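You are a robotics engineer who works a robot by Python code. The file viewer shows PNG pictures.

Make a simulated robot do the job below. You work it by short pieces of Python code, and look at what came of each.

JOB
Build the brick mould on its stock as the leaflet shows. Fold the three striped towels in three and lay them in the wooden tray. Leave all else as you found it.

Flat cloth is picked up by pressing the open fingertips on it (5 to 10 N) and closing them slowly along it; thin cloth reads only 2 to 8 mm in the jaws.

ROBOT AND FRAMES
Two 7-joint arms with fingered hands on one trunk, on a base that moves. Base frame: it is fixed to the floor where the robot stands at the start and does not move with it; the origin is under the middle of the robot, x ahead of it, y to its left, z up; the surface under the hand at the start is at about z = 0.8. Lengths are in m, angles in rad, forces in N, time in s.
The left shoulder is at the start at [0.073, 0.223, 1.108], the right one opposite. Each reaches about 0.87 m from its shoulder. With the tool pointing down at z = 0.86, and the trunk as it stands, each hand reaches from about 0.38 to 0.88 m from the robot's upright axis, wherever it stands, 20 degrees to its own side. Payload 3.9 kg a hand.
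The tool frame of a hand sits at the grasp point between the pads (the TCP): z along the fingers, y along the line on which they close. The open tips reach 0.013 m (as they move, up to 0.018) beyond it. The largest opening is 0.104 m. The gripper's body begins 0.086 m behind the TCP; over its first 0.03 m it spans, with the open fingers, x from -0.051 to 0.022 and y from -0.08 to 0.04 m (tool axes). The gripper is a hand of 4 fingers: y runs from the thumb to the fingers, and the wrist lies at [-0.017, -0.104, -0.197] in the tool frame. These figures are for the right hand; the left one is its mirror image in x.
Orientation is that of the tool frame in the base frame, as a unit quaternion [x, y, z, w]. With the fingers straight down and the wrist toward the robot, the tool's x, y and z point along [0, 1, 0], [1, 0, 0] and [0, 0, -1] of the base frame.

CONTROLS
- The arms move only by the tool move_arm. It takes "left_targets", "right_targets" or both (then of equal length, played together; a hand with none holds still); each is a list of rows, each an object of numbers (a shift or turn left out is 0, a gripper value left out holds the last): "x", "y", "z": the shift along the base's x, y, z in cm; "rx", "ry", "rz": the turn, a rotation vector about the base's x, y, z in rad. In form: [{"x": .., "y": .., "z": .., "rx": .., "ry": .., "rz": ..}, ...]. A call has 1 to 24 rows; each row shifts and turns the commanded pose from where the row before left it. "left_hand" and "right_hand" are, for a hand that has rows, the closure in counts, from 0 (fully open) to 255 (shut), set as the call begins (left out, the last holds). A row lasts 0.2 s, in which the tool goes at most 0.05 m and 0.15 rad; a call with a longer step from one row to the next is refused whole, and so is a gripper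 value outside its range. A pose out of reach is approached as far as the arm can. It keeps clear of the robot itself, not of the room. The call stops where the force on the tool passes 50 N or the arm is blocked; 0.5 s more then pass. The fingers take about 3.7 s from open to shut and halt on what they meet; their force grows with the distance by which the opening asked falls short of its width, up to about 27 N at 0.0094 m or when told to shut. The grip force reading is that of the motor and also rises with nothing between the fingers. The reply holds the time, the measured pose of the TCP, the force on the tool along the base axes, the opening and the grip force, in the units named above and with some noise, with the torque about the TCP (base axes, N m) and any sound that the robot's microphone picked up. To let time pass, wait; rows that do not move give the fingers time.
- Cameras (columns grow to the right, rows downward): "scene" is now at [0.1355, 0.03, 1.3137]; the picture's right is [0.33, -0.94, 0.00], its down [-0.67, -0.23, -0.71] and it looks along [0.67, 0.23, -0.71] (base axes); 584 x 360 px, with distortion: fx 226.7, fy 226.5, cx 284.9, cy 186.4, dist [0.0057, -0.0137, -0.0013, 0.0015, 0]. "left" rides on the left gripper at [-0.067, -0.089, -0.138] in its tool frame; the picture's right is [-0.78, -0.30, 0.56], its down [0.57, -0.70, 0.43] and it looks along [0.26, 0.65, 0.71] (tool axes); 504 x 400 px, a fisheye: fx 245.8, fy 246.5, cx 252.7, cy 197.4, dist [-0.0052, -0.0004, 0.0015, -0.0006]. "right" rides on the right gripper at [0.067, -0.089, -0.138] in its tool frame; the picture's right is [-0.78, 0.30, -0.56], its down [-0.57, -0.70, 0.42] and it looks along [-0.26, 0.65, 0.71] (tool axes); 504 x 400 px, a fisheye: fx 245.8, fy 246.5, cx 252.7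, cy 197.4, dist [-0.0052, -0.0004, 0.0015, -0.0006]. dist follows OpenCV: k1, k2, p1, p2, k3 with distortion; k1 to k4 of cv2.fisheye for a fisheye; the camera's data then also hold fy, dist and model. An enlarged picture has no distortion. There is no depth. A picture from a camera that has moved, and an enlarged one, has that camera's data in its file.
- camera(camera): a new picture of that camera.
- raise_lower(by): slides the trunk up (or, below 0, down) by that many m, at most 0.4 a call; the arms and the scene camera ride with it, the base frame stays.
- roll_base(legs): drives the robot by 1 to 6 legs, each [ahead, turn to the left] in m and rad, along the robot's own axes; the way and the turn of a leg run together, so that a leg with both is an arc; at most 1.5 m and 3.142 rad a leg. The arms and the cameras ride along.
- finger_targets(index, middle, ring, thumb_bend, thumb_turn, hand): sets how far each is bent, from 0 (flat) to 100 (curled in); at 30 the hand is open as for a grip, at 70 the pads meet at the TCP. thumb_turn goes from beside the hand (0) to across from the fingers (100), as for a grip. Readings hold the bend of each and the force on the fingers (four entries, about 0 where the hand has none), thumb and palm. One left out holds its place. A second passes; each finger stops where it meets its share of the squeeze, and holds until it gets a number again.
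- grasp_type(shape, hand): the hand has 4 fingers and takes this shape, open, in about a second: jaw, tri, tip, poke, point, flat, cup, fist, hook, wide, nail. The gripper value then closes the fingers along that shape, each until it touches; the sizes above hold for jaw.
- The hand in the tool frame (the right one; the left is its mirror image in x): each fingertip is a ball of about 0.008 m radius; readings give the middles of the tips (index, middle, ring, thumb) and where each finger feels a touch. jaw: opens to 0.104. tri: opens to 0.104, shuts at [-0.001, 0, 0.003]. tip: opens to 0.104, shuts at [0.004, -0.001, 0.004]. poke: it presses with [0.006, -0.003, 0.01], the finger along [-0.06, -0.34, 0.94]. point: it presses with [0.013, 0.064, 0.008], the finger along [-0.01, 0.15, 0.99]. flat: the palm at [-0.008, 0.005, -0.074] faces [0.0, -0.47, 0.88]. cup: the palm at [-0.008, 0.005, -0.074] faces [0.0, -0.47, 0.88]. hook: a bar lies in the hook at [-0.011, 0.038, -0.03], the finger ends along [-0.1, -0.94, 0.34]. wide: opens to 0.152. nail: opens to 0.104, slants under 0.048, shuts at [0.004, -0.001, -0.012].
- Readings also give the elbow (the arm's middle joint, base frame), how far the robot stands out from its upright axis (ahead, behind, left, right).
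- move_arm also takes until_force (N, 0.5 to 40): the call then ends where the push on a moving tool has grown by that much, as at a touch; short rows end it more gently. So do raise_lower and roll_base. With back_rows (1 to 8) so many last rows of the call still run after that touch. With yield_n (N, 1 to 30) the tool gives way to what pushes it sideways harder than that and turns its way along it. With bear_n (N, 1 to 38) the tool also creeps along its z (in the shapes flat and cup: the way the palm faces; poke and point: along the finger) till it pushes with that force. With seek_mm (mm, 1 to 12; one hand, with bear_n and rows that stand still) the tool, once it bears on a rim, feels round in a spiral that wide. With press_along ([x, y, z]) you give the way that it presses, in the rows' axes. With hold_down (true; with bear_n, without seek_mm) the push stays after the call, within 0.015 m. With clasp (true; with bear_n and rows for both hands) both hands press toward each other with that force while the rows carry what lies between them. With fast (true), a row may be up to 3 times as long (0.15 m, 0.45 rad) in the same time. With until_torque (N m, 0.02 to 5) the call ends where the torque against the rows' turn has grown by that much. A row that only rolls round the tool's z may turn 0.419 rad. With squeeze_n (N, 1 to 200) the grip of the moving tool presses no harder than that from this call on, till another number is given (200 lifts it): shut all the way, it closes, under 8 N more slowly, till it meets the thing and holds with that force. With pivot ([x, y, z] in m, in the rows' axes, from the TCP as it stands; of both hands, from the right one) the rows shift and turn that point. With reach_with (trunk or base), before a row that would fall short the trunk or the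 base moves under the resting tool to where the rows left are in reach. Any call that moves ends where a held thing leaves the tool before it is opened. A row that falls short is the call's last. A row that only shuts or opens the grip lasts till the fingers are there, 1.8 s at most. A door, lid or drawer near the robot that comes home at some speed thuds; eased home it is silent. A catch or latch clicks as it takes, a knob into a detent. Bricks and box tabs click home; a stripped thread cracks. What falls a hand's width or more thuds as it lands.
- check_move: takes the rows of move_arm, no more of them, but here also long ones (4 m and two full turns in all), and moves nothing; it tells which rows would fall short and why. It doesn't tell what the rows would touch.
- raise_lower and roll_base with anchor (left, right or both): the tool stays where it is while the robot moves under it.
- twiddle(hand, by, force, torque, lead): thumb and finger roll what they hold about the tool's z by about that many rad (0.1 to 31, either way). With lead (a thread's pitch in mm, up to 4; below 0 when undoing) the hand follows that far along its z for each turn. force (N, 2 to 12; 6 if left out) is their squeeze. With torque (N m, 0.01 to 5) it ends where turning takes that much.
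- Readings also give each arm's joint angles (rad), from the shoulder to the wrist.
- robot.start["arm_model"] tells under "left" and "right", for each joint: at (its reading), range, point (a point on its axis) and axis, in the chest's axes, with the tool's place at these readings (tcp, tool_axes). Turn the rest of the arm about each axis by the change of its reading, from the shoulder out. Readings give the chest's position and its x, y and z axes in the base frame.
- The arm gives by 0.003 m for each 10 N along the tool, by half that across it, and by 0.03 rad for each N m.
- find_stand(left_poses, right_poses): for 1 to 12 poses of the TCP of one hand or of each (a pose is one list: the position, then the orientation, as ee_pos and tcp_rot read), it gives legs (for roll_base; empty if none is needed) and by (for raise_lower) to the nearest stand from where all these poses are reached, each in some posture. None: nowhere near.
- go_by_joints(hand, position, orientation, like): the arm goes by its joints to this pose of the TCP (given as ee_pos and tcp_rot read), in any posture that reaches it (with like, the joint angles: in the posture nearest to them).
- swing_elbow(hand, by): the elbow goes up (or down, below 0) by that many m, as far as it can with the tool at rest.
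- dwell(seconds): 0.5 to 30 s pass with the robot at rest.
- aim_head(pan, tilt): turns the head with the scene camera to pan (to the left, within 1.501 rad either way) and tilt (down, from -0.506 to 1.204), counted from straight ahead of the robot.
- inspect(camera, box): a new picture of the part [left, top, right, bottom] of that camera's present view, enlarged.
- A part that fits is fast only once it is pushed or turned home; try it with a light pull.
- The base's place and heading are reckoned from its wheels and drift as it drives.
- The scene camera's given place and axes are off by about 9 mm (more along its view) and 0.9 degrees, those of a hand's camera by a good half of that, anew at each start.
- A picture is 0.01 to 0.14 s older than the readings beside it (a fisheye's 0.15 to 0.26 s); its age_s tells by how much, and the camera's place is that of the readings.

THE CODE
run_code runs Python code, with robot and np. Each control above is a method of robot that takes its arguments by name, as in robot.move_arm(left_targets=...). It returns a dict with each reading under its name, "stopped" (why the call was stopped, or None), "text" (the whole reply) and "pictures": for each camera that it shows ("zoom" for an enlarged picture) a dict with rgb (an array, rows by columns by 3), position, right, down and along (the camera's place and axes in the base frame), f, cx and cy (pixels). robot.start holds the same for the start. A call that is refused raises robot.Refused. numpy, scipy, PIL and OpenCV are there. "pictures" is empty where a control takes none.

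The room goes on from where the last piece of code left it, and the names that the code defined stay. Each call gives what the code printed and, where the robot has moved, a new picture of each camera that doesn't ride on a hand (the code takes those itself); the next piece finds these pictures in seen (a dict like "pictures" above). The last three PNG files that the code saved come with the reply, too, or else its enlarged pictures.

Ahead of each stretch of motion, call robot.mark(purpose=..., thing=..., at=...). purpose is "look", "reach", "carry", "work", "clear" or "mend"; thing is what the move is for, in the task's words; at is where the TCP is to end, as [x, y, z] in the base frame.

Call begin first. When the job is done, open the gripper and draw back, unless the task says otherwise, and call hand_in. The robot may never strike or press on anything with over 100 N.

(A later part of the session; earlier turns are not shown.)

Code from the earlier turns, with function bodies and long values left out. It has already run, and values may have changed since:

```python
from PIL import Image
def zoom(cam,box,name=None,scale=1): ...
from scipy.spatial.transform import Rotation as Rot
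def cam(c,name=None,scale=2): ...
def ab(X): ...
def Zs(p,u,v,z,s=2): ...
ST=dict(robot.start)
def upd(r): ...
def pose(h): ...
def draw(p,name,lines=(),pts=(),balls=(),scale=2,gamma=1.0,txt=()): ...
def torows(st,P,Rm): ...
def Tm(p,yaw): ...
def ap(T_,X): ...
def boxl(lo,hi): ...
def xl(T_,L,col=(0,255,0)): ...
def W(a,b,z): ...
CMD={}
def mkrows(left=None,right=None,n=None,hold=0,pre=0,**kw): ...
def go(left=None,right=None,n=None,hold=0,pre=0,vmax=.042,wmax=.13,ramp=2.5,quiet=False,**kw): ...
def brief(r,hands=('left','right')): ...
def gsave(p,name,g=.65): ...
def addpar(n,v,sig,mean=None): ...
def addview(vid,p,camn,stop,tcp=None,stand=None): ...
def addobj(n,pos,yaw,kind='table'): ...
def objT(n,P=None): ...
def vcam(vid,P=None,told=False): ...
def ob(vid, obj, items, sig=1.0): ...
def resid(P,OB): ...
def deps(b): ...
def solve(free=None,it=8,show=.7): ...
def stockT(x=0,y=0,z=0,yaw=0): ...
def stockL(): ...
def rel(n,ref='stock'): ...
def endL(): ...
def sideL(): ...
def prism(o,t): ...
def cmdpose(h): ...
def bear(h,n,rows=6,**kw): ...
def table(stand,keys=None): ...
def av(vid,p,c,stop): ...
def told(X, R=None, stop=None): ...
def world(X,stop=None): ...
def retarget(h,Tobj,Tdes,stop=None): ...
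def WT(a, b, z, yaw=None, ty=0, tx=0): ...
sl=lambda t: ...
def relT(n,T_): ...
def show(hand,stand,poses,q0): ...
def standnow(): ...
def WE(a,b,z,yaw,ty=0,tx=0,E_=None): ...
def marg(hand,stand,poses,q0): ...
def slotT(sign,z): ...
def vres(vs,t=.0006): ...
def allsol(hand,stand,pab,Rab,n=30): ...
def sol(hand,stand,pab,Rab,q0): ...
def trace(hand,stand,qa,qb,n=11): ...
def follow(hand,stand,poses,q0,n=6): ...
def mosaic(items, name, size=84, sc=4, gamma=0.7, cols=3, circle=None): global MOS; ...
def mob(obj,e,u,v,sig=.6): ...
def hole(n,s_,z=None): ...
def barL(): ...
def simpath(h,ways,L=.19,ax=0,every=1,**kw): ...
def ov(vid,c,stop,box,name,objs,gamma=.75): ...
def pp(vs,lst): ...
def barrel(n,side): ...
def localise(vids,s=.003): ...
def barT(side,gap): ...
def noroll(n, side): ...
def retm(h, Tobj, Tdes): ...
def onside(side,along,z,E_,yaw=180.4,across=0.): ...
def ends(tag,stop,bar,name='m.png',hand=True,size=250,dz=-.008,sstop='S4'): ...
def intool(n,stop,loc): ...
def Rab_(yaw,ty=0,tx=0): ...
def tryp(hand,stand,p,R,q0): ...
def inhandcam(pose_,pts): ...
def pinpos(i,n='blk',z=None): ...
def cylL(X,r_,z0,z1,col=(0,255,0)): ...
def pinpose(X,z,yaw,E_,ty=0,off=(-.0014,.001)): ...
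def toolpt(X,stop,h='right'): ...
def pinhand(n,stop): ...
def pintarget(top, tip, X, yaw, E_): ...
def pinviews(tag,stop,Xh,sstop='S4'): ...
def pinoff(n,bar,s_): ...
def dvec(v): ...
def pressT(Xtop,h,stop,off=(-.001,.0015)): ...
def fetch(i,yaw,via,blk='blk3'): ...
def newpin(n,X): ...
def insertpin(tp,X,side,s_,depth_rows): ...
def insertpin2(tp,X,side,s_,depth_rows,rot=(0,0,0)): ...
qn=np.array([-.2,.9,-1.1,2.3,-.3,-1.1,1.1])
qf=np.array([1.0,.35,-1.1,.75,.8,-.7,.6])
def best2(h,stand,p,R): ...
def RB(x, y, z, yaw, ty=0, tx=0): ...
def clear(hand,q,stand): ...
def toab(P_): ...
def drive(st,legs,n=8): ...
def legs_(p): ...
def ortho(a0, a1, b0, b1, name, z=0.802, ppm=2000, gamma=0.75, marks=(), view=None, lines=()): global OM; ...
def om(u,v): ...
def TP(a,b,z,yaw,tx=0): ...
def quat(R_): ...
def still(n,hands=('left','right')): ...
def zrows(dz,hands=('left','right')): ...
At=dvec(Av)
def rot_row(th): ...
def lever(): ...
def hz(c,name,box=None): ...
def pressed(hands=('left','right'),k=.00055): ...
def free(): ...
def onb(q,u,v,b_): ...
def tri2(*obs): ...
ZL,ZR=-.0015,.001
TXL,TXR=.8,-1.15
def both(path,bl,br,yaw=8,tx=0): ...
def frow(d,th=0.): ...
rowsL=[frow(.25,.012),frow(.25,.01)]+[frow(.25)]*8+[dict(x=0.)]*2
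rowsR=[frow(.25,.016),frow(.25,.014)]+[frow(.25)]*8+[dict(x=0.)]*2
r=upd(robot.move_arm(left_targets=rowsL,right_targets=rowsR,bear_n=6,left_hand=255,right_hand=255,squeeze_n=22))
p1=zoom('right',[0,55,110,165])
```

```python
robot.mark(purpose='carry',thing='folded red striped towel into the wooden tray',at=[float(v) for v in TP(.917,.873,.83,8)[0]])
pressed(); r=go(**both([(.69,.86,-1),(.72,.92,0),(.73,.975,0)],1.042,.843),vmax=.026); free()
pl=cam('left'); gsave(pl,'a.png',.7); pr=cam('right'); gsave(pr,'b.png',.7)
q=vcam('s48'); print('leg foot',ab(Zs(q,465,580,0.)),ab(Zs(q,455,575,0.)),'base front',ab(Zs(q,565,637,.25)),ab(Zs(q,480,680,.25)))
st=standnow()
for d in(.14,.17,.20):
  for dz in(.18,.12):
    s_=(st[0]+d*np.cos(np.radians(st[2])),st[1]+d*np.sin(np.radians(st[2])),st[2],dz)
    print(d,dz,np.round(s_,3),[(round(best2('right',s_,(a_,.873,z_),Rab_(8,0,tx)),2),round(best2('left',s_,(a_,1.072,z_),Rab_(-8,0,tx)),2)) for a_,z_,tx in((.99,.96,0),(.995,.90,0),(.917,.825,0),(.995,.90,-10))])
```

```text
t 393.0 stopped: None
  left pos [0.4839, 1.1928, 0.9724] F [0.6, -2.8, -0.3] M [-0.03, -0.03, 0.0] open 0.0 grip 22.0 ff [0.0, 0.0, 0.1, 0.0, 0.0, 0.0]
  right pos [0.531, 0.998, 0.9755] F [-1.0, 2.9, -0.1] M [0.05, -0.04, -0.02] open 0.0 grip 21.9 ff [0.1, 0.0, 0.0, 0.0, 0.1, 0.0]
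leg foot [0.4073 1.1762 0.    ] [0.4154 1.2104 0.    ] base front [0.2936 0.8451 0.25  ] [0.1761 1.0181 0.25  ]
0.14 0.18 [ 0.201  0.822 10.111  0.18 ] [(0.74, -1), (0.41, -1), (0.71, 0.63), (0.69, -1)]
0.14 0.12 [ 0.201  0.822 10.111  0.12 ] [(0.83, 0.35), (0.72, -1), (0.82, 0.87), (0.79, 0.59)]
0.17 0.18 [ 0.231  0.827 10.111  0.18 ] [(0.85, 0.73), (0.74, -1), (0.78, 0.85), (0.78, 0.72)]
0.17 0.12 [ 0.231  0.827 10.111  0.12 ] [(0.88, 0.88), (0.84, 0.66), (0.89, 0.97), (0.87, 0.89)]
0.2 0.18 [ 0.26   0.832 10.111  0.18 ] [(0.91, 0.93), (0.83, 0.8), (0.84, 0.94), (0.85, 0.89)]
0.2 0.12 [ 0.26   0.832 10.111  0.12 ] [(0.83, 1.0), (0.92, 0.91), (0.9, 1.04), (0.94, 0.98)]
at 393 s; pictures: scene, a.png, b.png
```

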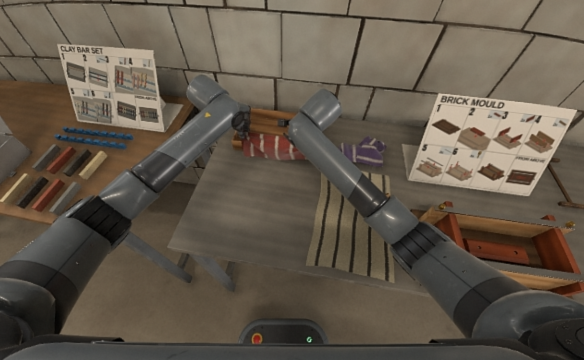

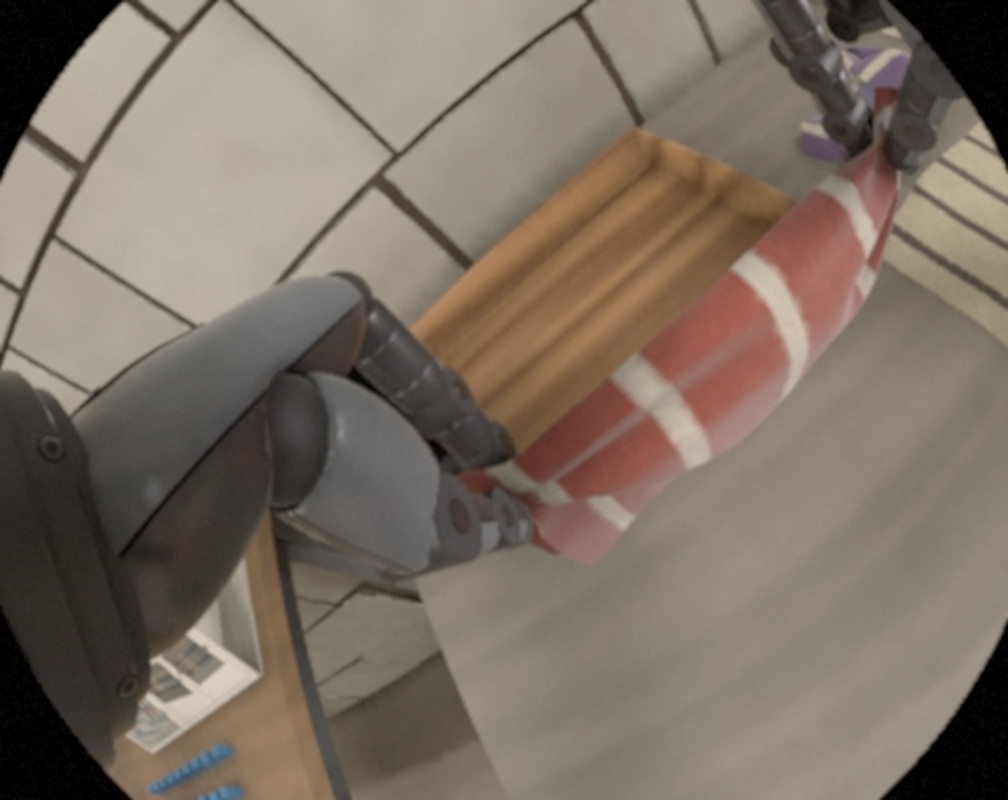

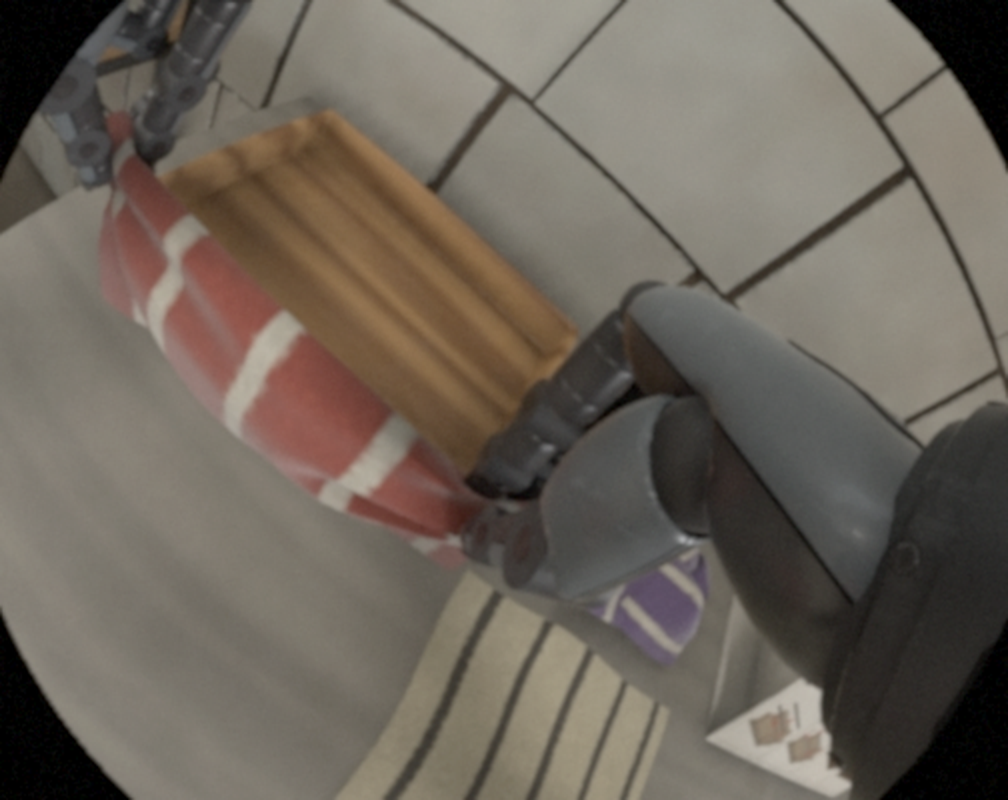

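```python
ov('v','scene','S5',[225,110,325,172],'c.png',[]); av('r54',pr,'right','R50'); av('l54',pl,'left','L50')
print('tail mid',tri2((vcam('r54'),233,428),(vcam('l54'),790,392)),'ridge mid',tri2((vcam('r54'),293,322),(vcam('l54'),742,261)))
print('lower left corner',tri2((vcam('r54'),103,300),(vcam('l54'),592,565)))
```

```text
tail mid (array([0.7059, 0.935 , 0.9258]), np.float64(0.0008)) ridge mid (array([0.72  , 0.9322, 0.991 ]), np.float64(0.0001))
lower left corner (array([0.7228, 1.0543, 0.8724]), np.float64(0.0014))
at 393 s; pictures: c.png
```

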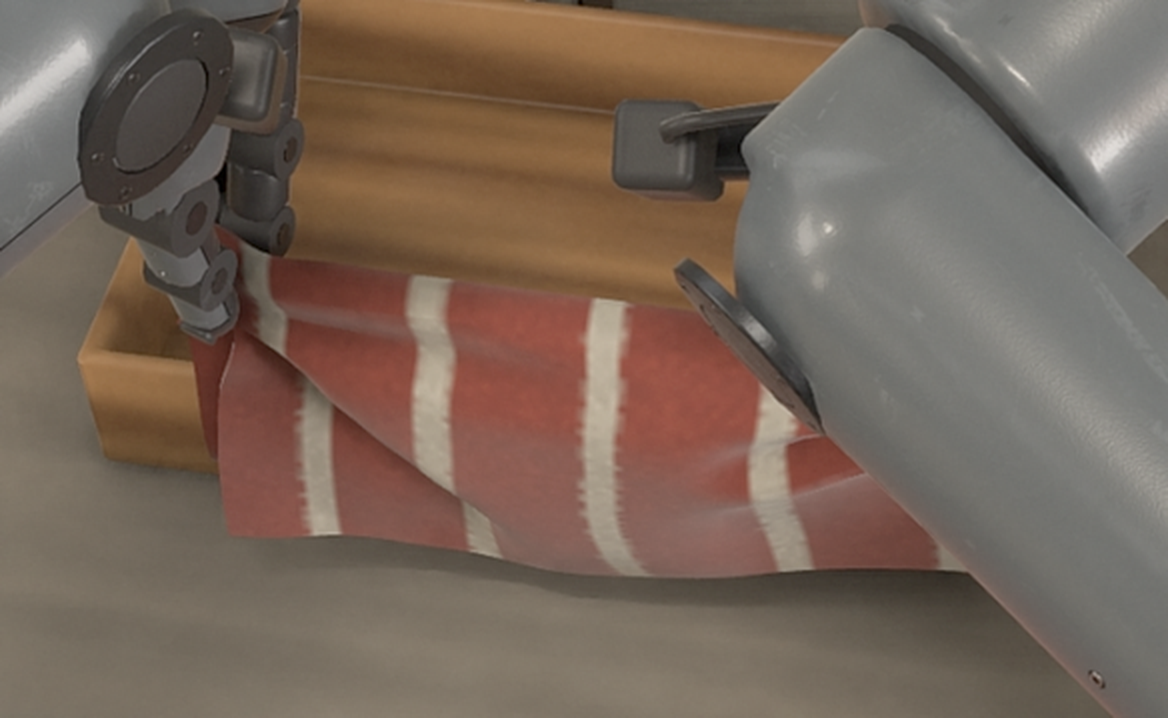

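```python
r=go(**both([(.735,.99,0)],1.0415,.844),n=2,quiet=True)
r=upd(robot.roll_base(legs=[[.20,0.]])); brief(r); CMD.clear(); print(standnow(),ab(world(pose('left')[0])),ab(world(pose('right')[0])))
ps=cam('scene'); av('s55',ps,'scene','S5')
def trayL():
    L=[]
    for z_ in(.8,.849):
        P_=[W(a_,b_,z_) for a_,b_ in((.811,.803),(.811,1.141),(1.028,1.141),(1.028,.803))]; L+=[(P_[i],P_[(i+1)%4]) for i in range(4)]
    return L
draw(vcam('s55'),'s.png',lines=trayL(),gamma=.8)
pl=cam('left'); av('l55',pl,'left','L50'); draw(vcam('l55'),'a.png',lines=trayL(),gamma=.7); pr=cam('right'); av('r55',pr,'right','R50'); draw(vcam('r55'),'b.png',lines=trayL(),gamma=.7)
```

```text
t 396.6 stopped: None
  left pos [0.6727, 1.2778, 0.987] F [0.3, -2.5, -0.3] M [-0.03, -0.06, 0.0] open 0.0 grip 21.3 ff [0.0, 0.0, 0.0, 0.0, 0.0, 0.0]
  right pos [0.7212, 1.0838, 0.9911] F [-0.8, 3.0, -0.2] M [0.0, -0.02, -0.04] open 0.0 grip 21.8 ff [0.0, 0.0, 0.0, 0.1, 0.0, 0.0]
(np.float64(0.26559397761089476), np.float64(0.833852112088156), np.float64(10.454450671133179), 0.18110000000000004) [0.9329 1.0825 0.987 ] [0.9357 0.8825 0.9911]
at 397 s; pictures: scene, s.png, a.png, b.png
```

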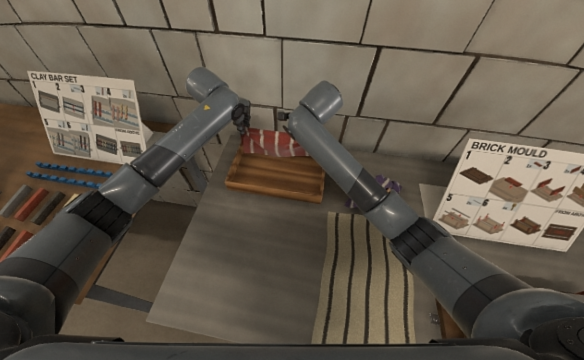

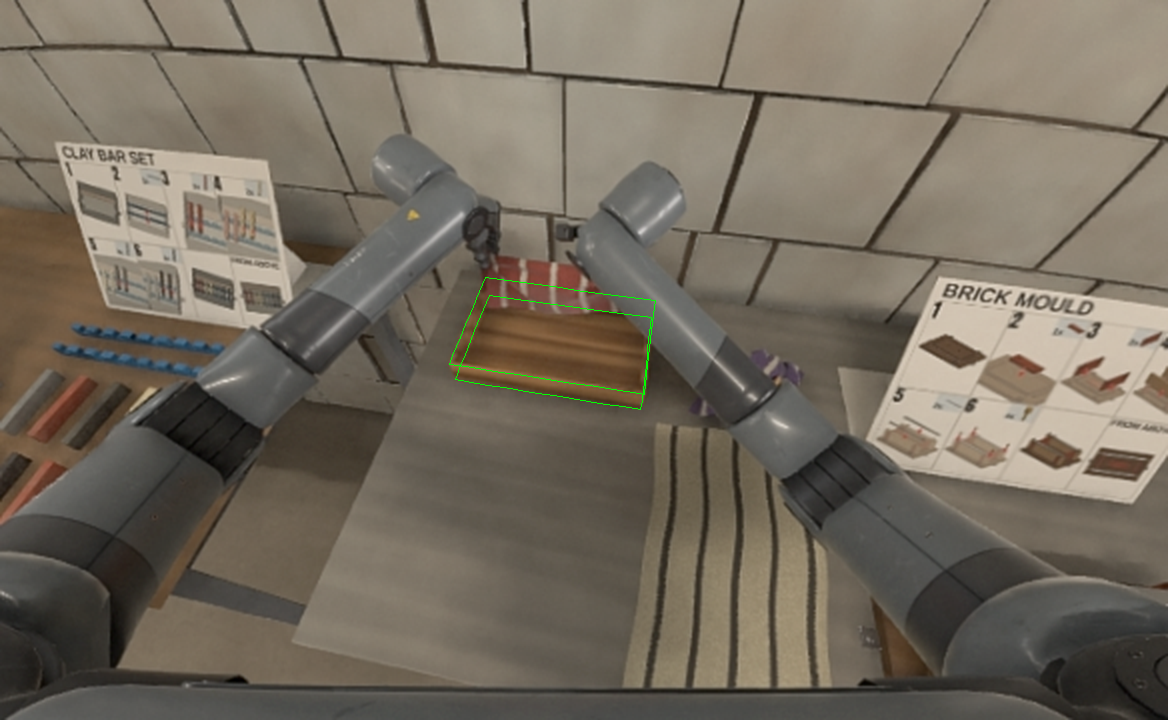

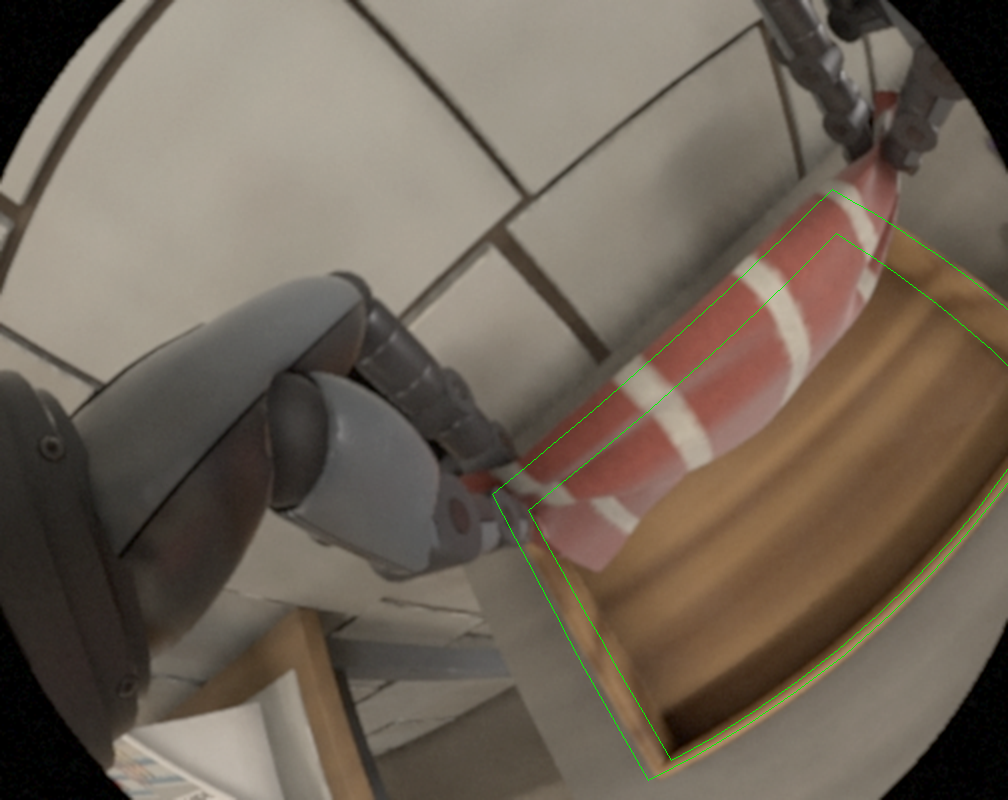

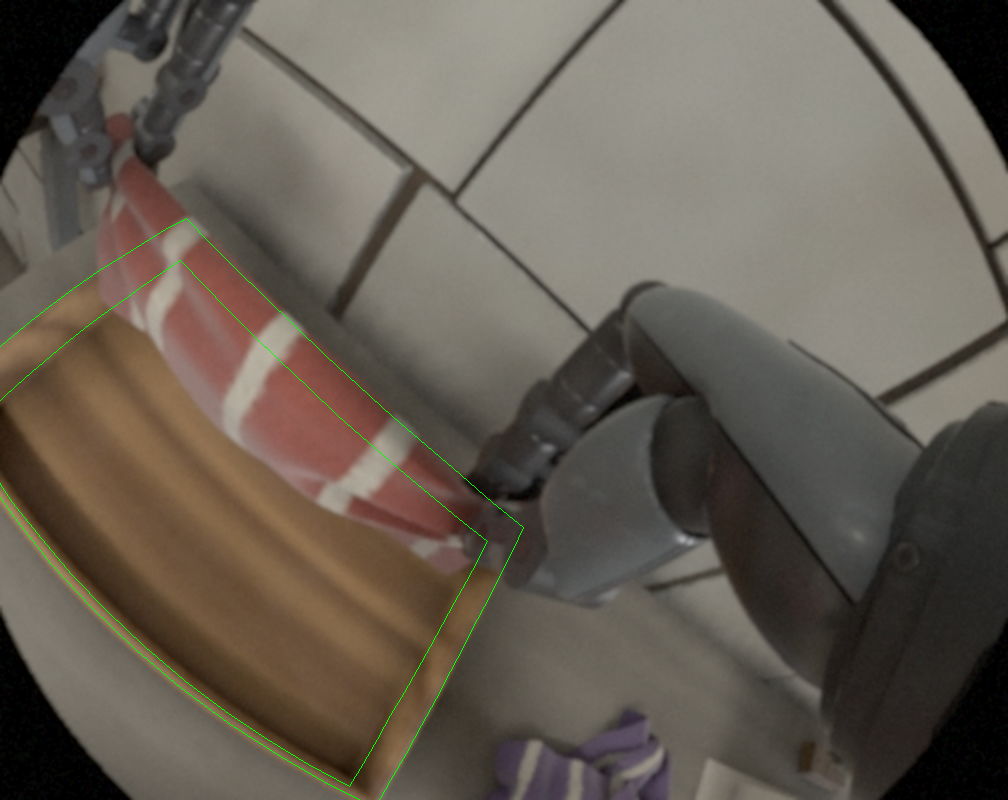

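```python
r=go(**both([(.985,.955,-4),(.997,.922,-5),(.962,.885,-4),(.905,.8265,-2)],1.070,.874),vmax=.018)
p1=zoom('right',[0,55,130,185]); gsave(p1,'a.png',.65); pl=cam('left'); gsave(pl,'b.png',.7); ortho(.78,1.06,.78,1.17,'c.png',ppm=2000,z=.812);
```

```text
t 400.9 stopped: None
  left pos [0.6483, 1.2592, 0.8248] F [0.2, -0.1, 0.6] M [-0.02, -0.01, 0.0] open 0.0 grip 21.9 ff [0.0, 0.0, 0.1, 0.0, 0.1, 0.0]
  right pos [0.6934, 1.0686, 0.8274] F [0.3, 0.8, 1.3] M [-0.01, -0.02, 0.0] open 0.0 grip 21.9 ff [0.1, 0.0, 0.1, 0.1, 0.0, 0.1]
at 401 s; pictures: scene, a.png, b.png, c.png
```

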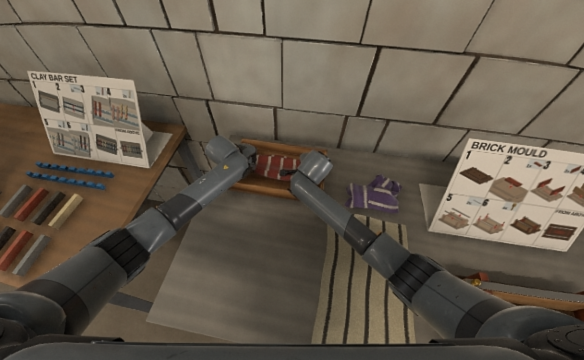

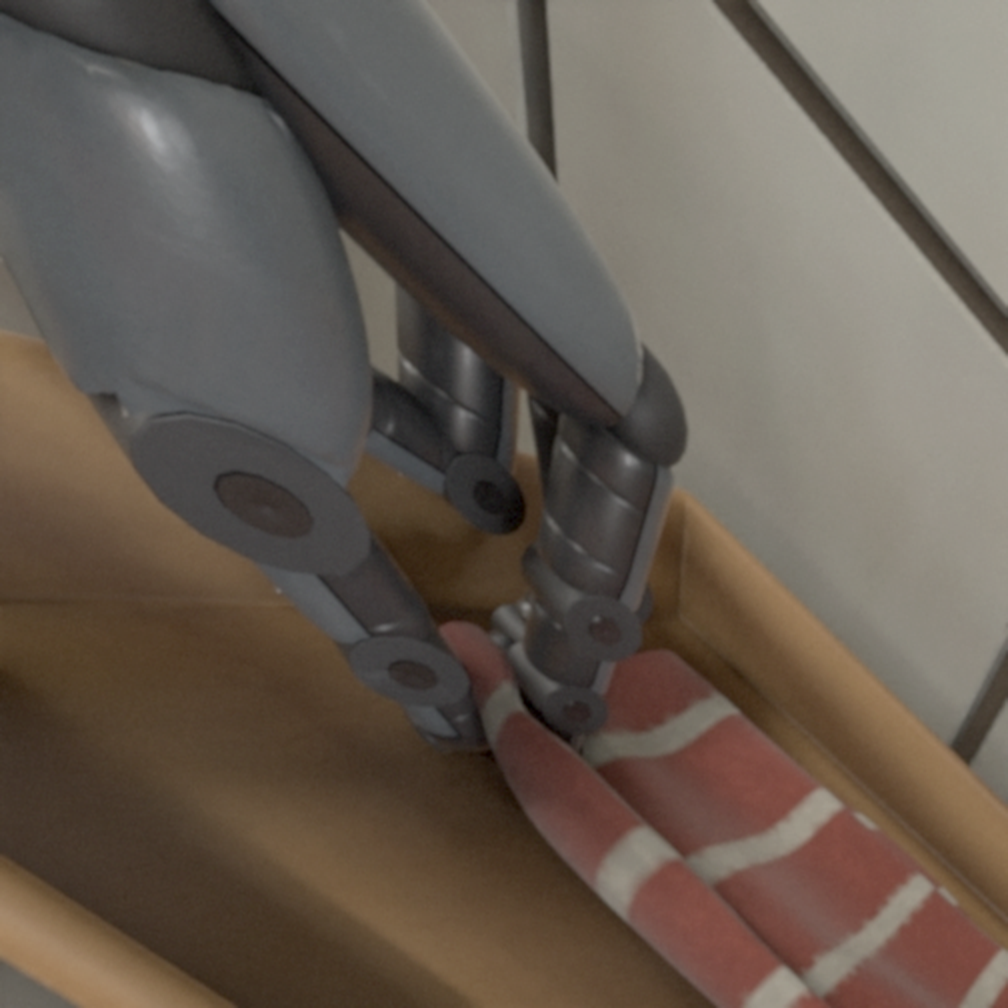

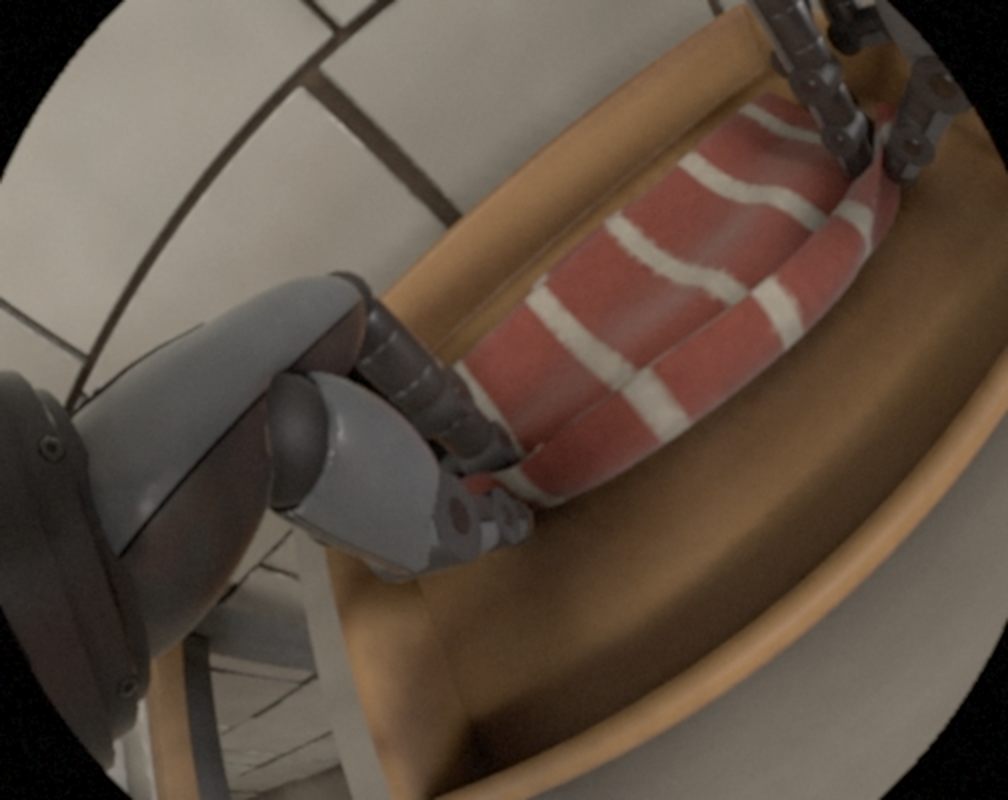

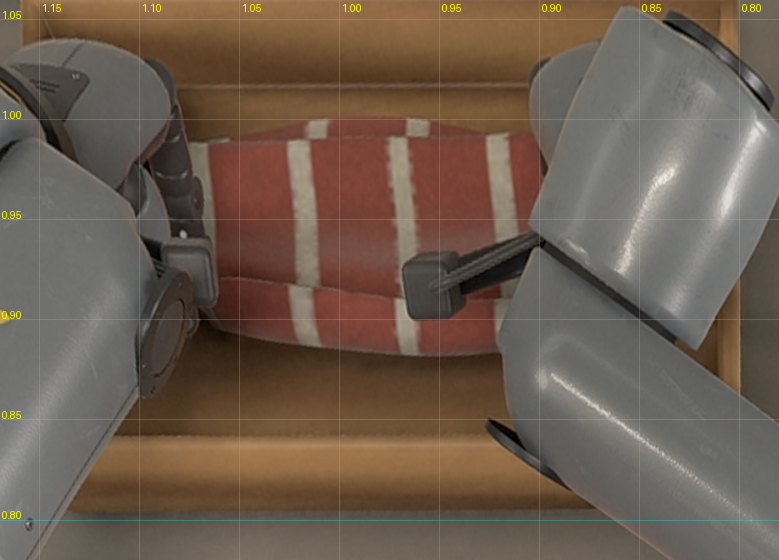

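```python
print(TXL,TXR,ZL,ZR,standnow())
p=cam('scene','s.png',2)
pl=cam('left'); pr=cam('right')
Image.fromarray(np.hstack([(255*(pl['rgb']/255.)**.7).astype(np.uint8),(255*(pr['rgb']/255.)**.7).astype(np.uint8)])).resize((2016,800),Image.LANCZOS).save('h.png')
ortho(.75,1.1,.72,1.22,'o.png',z=.812)
print(ST.keys())
```

```text
0.8 -1.15 -0.0015 0.001 (np.float64(0.26559397761089476), np.float64(0.833852112088156), np.float64(10.454450671133179), 0.18090000000000006)
dict_keys(['stopped', 'text', 't', 'left_ee_pos', 'left_tcp_rot', 'left_force', 'left_moment', 'left_opening', 'left_grasp_force', 'left_shape', 'left_bend', 'left_finger forces', 'left_fingertips', 'left_joint angles', 'left_elbow', 'right_ee_pos', 'right_tcp_rot', 'right_force', 'right_moment', 'right_opening', 'right_grasp_force', 'right_shape', 'right_bend', 'right_finger forces', 'right_fingertips', 'right_joint angles', 'right_elbow', 'trunk travel left (down, up)', 'robot x, y, heading', 'stands out', 'chest position', 'chest axes', 'head pan, tilt', 'pictures', 'arm_model', "left joints allow a turn about the tool's z of", "right joints allow a turn about the tool's z of", 'left_touch', 'stopped in row 4 (left hand)', 'stopped in row 6 (left hand)', 'left_mean force', 'right_mean force', 'stopped in row 5 (left hand)', 'stopped in row 9 (left hand)', 'stopped in row 8 (left hand)', 'right_touch', 'stopped in row 6 (right hand)', 'stopped in row 15 (right hand)', 'stopped in row 10 (right hand)', 'cut short', 'stopped in row 5 (right hand)'])
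at 401 s; pictures: s.png, o.png
```

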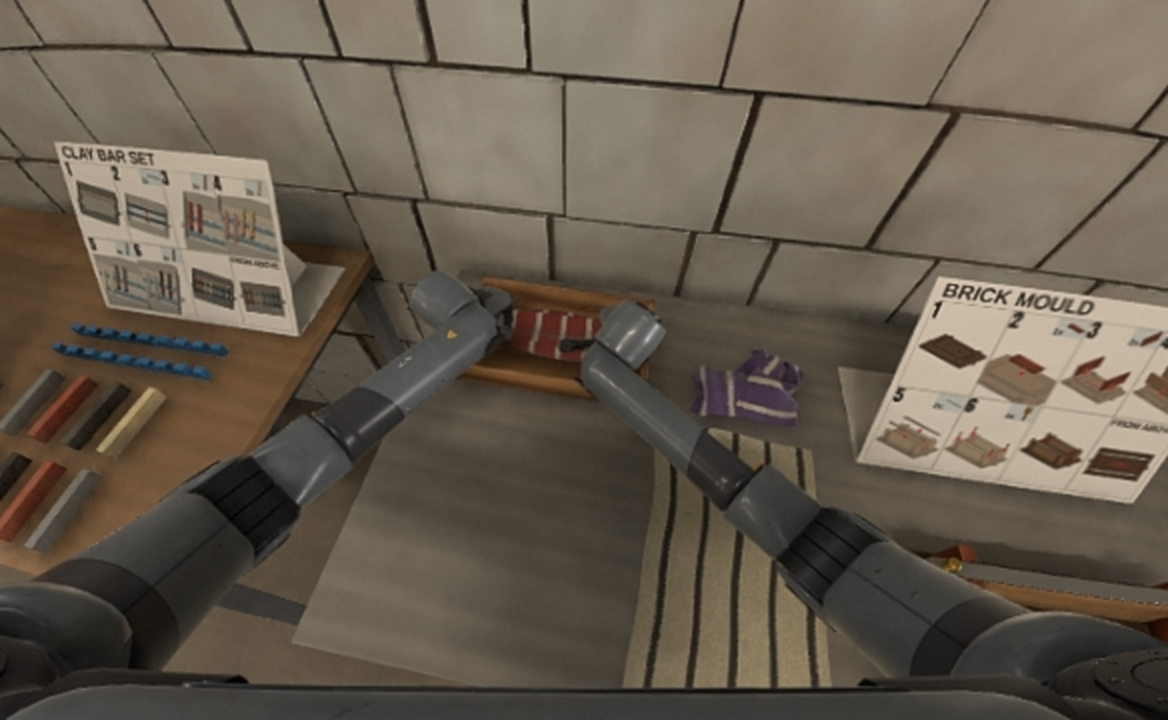

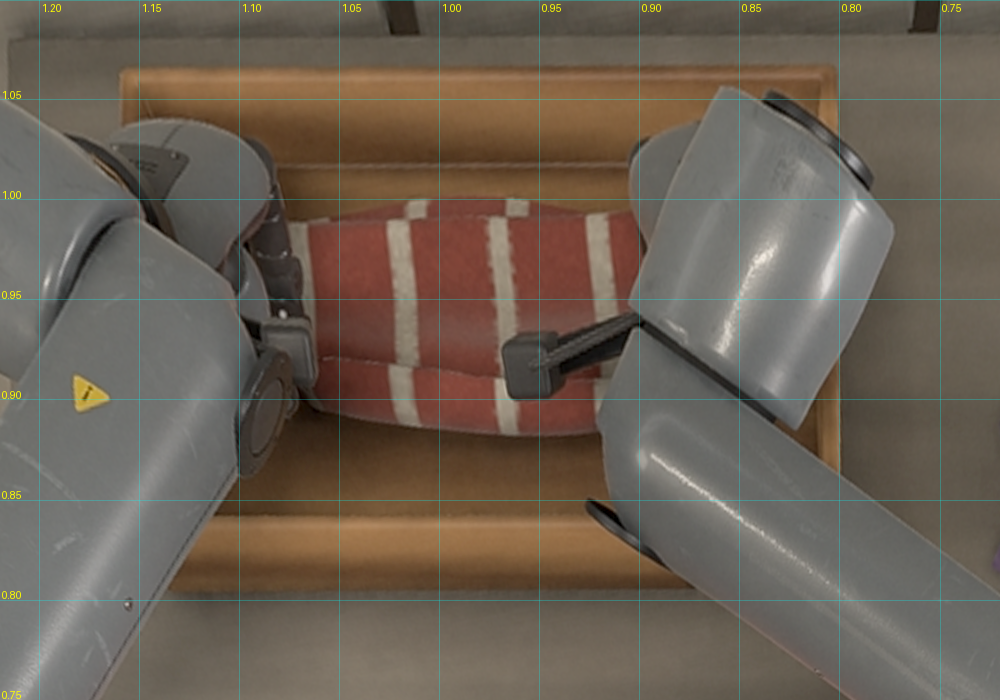

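```python
hz('left','hl.png',[120,130,380,390]); hz('right','hr.png',[125,130,385,390])
for h in ('left','right'): print(h, ST[h+'_fingertips'], ST[h+'_bend'], ST[h+'_force'], [ab(world(pose(h)[0]))])
```

```text
left [[-0.0072, 0.0044, 0.0053], [0.011, 0.0023, 0.0027], [0.0297, -0.0042, -0.0647], [0.0001, -0.0106, 0.0029]] [69.0, 72.0, 100.0, 69.0, 100.0] [0.2, -0.1, 0.6] [array([0.9048, 1.0699, 0.8248])]
right [[0.0062, 0.0031, 0.0042], [-0.0112, 0.0055, 0.0025], [-0.0296, -0.0039, -0.0637], [-0.0007, -0.0123, 0.0036]] [70.0, 71.0, 100.0, 66.0, 100.0] [0.3, 0.8, 1.3] [array([0.9052, 0.8741, 0.8274])]
at 401 s; pictures: hl.png, hr.png
```

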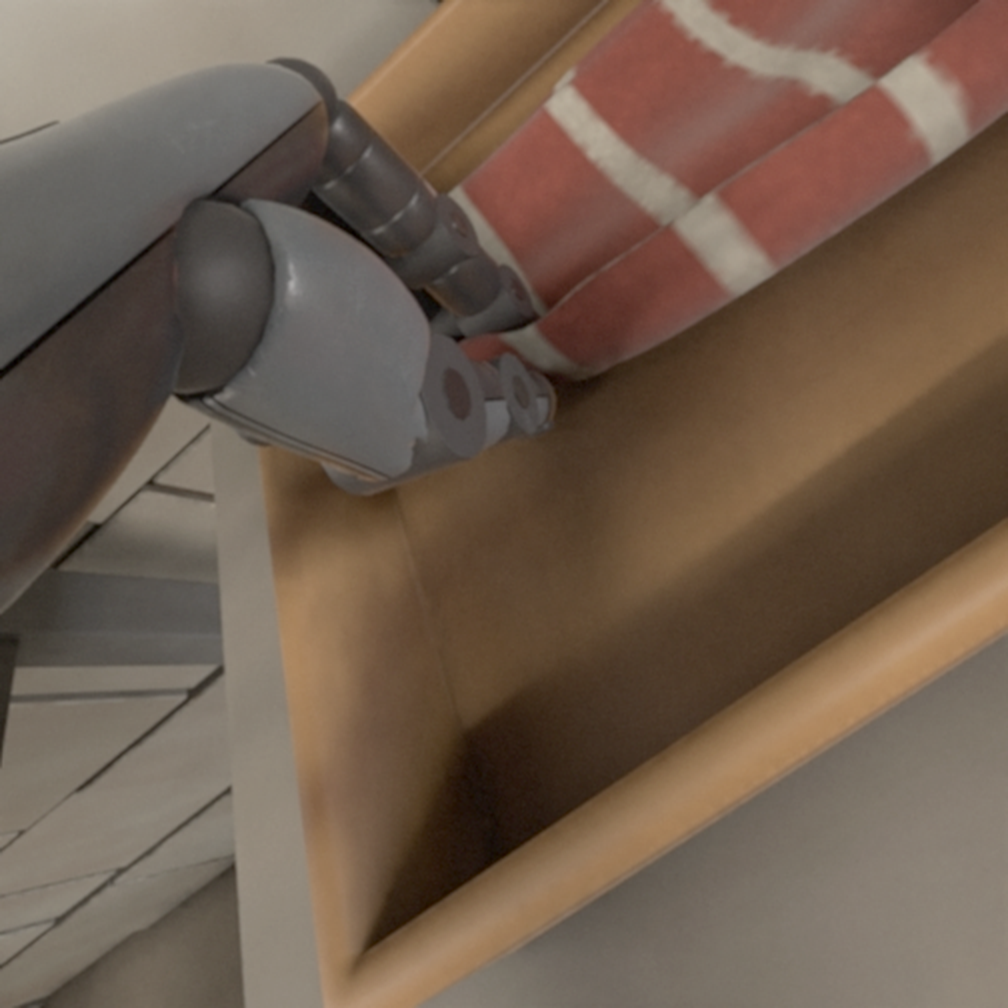

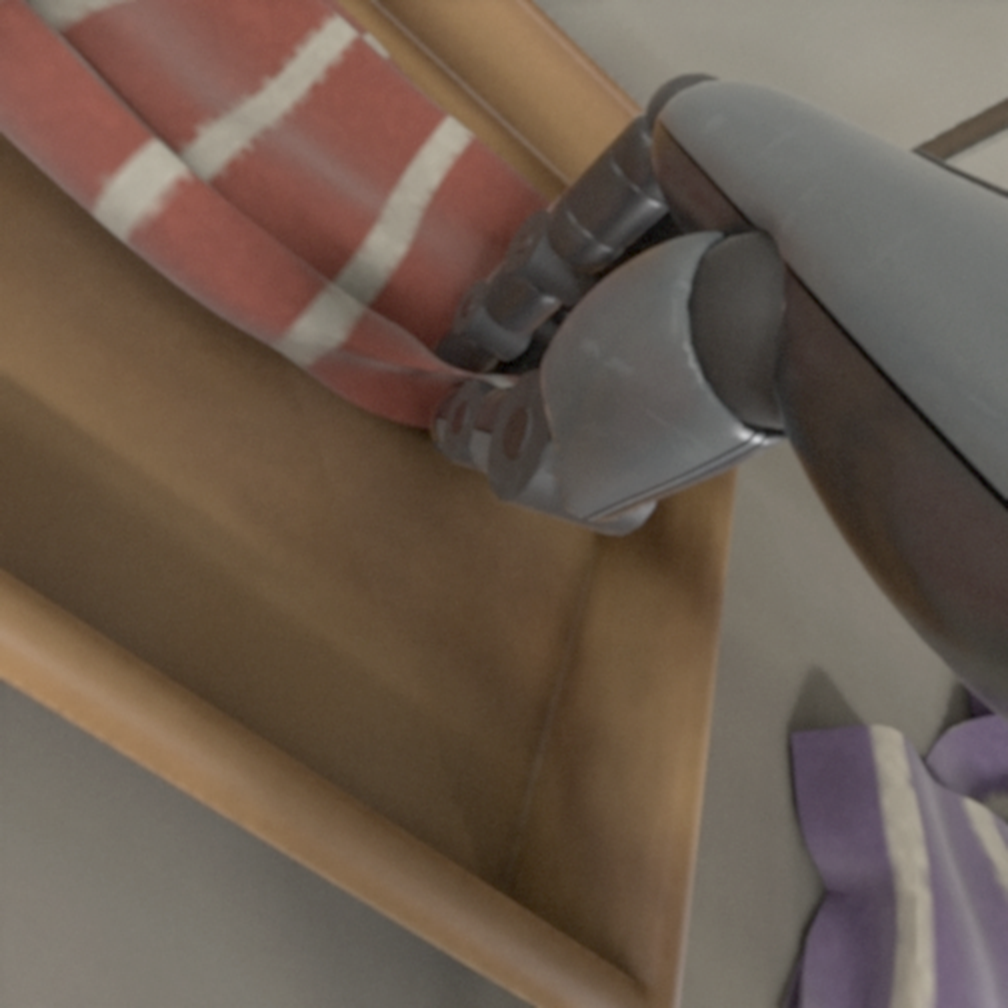

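```python
robot.mark(purpose='clear',thing='red striped towel in the tray',at=[float(v) for v in WT(.885,.874,.83)])
free()
kw=both([(.886,.828)],1.070,.874,yaw=8,tx=0)
print(np.degrees(Rot.from_matrix(kw['left'][0][1]@pose('left')[1].T).magnitude()),np.degrees(Rot.from_matrix(kw['right'][0][1]@pose('right')[1].T).magnitude()))
kw={h:[(kw[h][0][0],cmdpose(h)[1])] for h in kw}
r=go(**kw,n=7,left_hand=150,right_hand=150)
hz('left','hl.png',[120,130,380,390]); hz('right','hr.png',[125,130,385,390])
ortho(.75,1.1,.72,1.22,'o.png',z=.812);
```

```text
2.0999083306284976 1.9717915698096404
t 402.6 stopped: None
  left pos [0.6306, 1.2551, 0.8256] F [0.0, -0.1, 0.0] M [0.02, 0.0, 0.01] open 0.0422 grip 0.0 ff [0.0, 0.0, 0.0, 0.1, 0.0, 0.0]
  right pos [0.6749, 1.0636, 0.8284] F [0.1, 0.1, -0.3] M [0.01, 0.0, 0.01] open 0.044 grip 0.1 ff [0.1, 0.0, 0.0, 0.0, 0.0, 0.1]
at 403 s; pictures: scene, hl.png, hr.png, o.png
```

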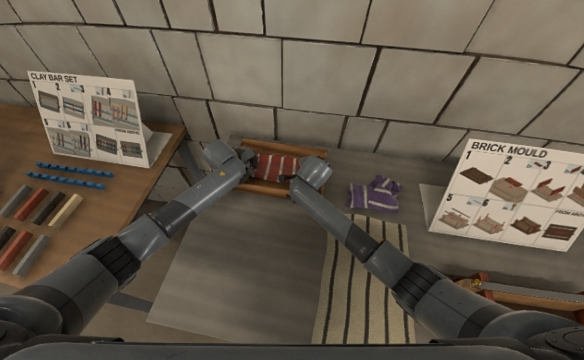

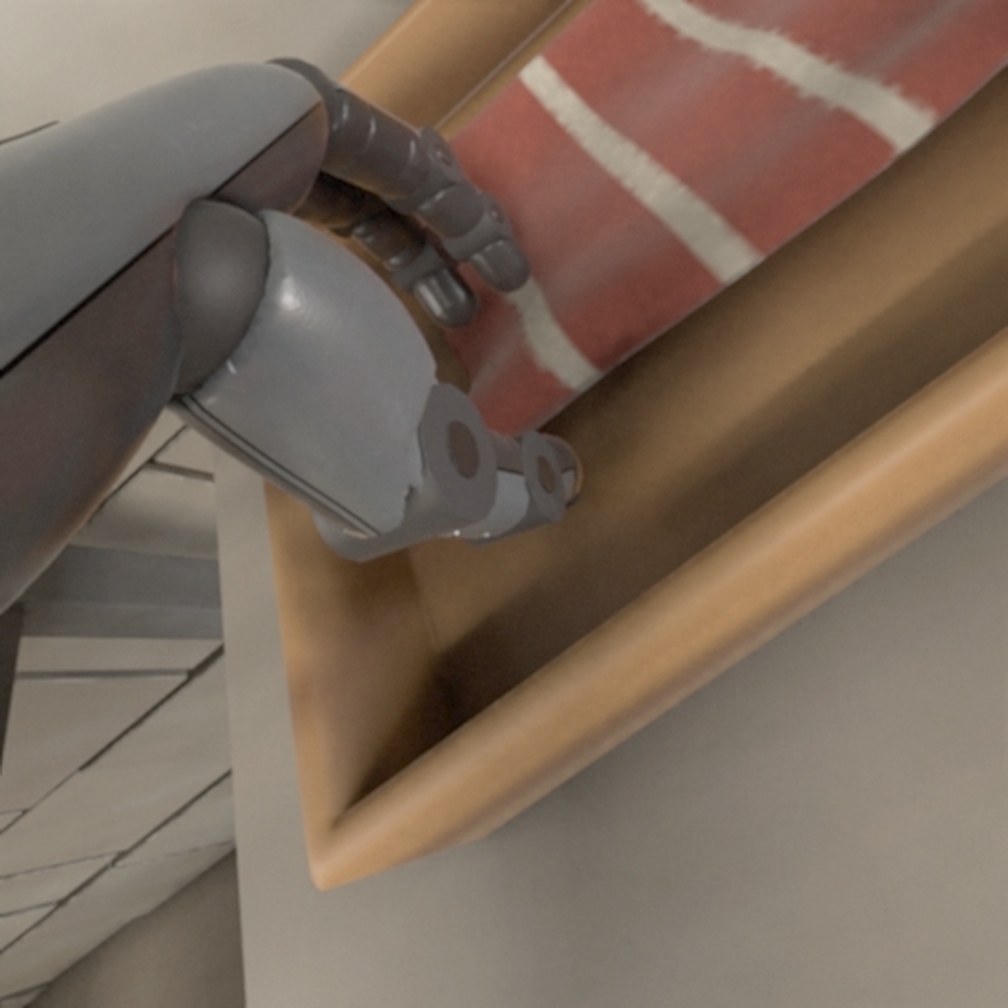

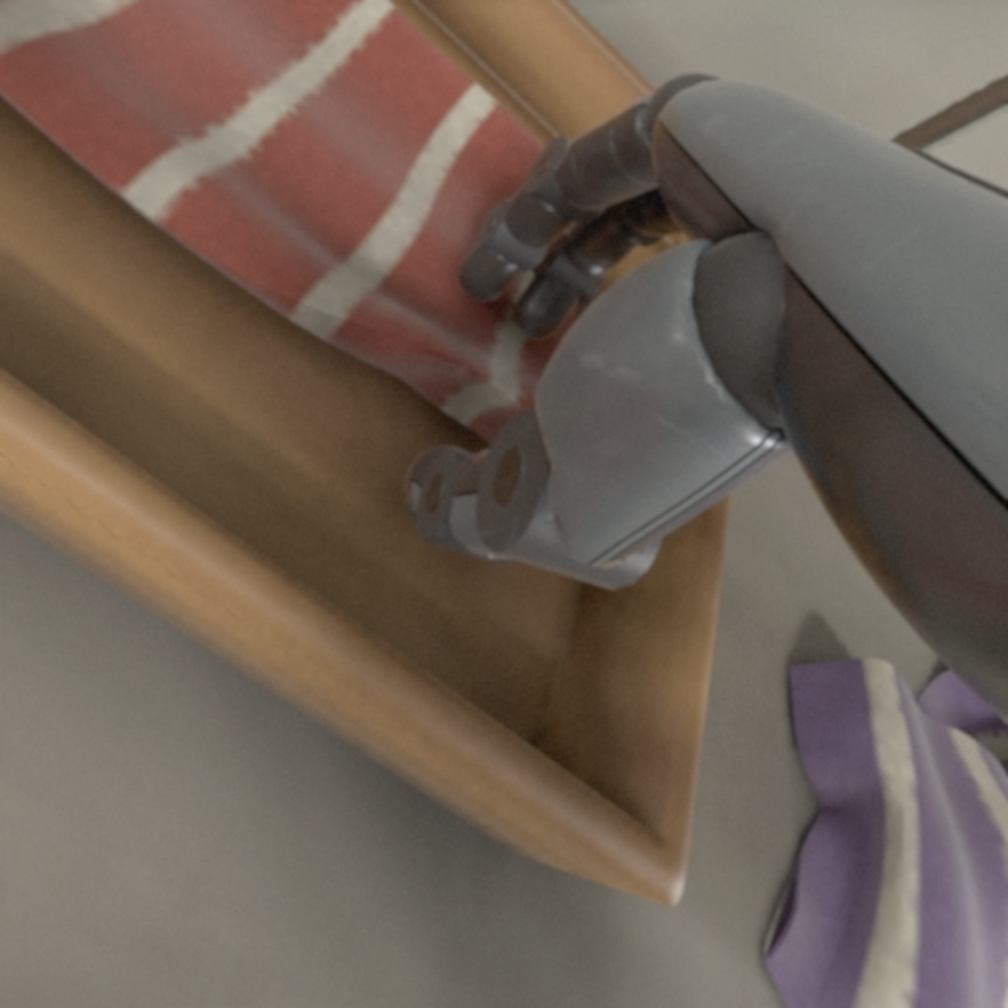

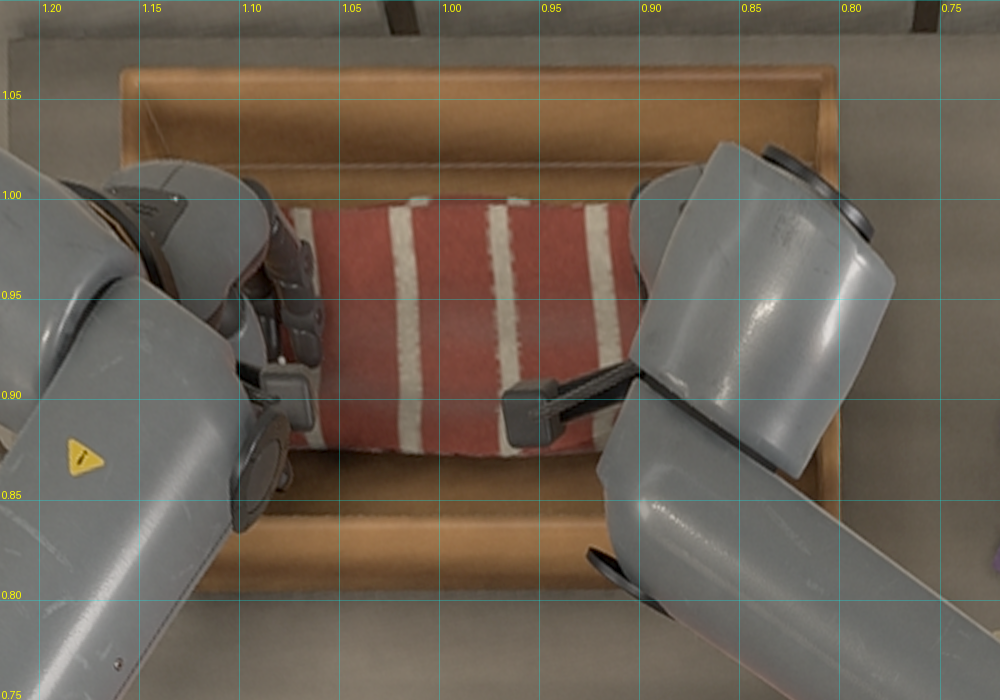

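```python
print(ST['stands out'], ST['left_joint angles'], ST['right_joint angles'], qn, qf)
def evalstand(st,bl,br,As=((.425,.815),(.505,.893),(.578,.83),(.635,.937),(.74,.834))):
    out=[]
    for h,b_,yw in(('left',bl,-8),('right',br,8)):
        out.append([round(best2(h,st,(a_,b_,z_),Rab_(yw,0,0)),2) for a_,z_ in As])
    return out
for st in [(0.0635,0.797,10.1,.18)]:
    print('red',evalstand(st,1.05,.855))
for st in [(0.06,0.834,-10,.18),(0.06,0.83,-14,.18),(0.06,.80,-10,.18),(0.05,.84,-6,.18),(0.04,.83,-12,.18),(0.08,.83,-12,.18)]:
    print(st,evalstand(st,.76,.56))
ortho(.74,1.05,.42,.82,'p.png',z=.808,ppm=2600);
ortho(.36,.85,.40,.90,'y.png',z=.802,ppm=2000);
```

```text
[0.72, 0.24, 0.4, 0.34] [0.517, 0.454, -0.749, 1.33, 0.407, -0.824, 0.466] [0.38, 0.229, -0.703, 1.384, -0.126, -1.047, 0.927] [-0.2  0.9 -1.1  2.3 -0.3 -1.1  1.1] [ 1.    0.35 -1.1   0.75  0.8  -0.7   0.6 ]
red [[0.39, 0.34, 0.73, 0.68, 0.91], [0.6, 0.52, 0.76, 0.65, 0.79]]
(0.06, 0.834, -10, 0.18) [[0.65, 0.53, 0.75, 0.65, 0.74], [0.4, 0.36, 0.74, 0.69, 0.93]]
(0.06, 0.83, -14, 0.18) [[0.6, 0.51, 0.75, 0.64, 0.84], [0.42, 0.4, 0.8, 0.76, 0.8]]
(0.06, 0.8, -10, 0.18) [[0.56, 0.48, 0.78, 0.64, 0.82], [0.39, 0.35, 0.74, 0.69, 0.89]]
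(0.05, 0.84, -6, 0.18) [[0.67, 0.54, 0.76, 0.68, 0.6], [0.4, 0.35, 0.73, 0.68, 1.02]]
(0.04, 0.83, -12, 0.18) [[0.64, 0.54, 0.78, 0.68, 0.76], [0.45, 0.43, 0.84, 0.81, 0.76]]
(0.08, 0.83, -12, 0.18) [[0.6, 0.5, 0.73, 0.61, 0.82], [0.38, 0.32, 0.7, 0.65, 0.93]]
at 403 s; pictures: p.png, y.png
```

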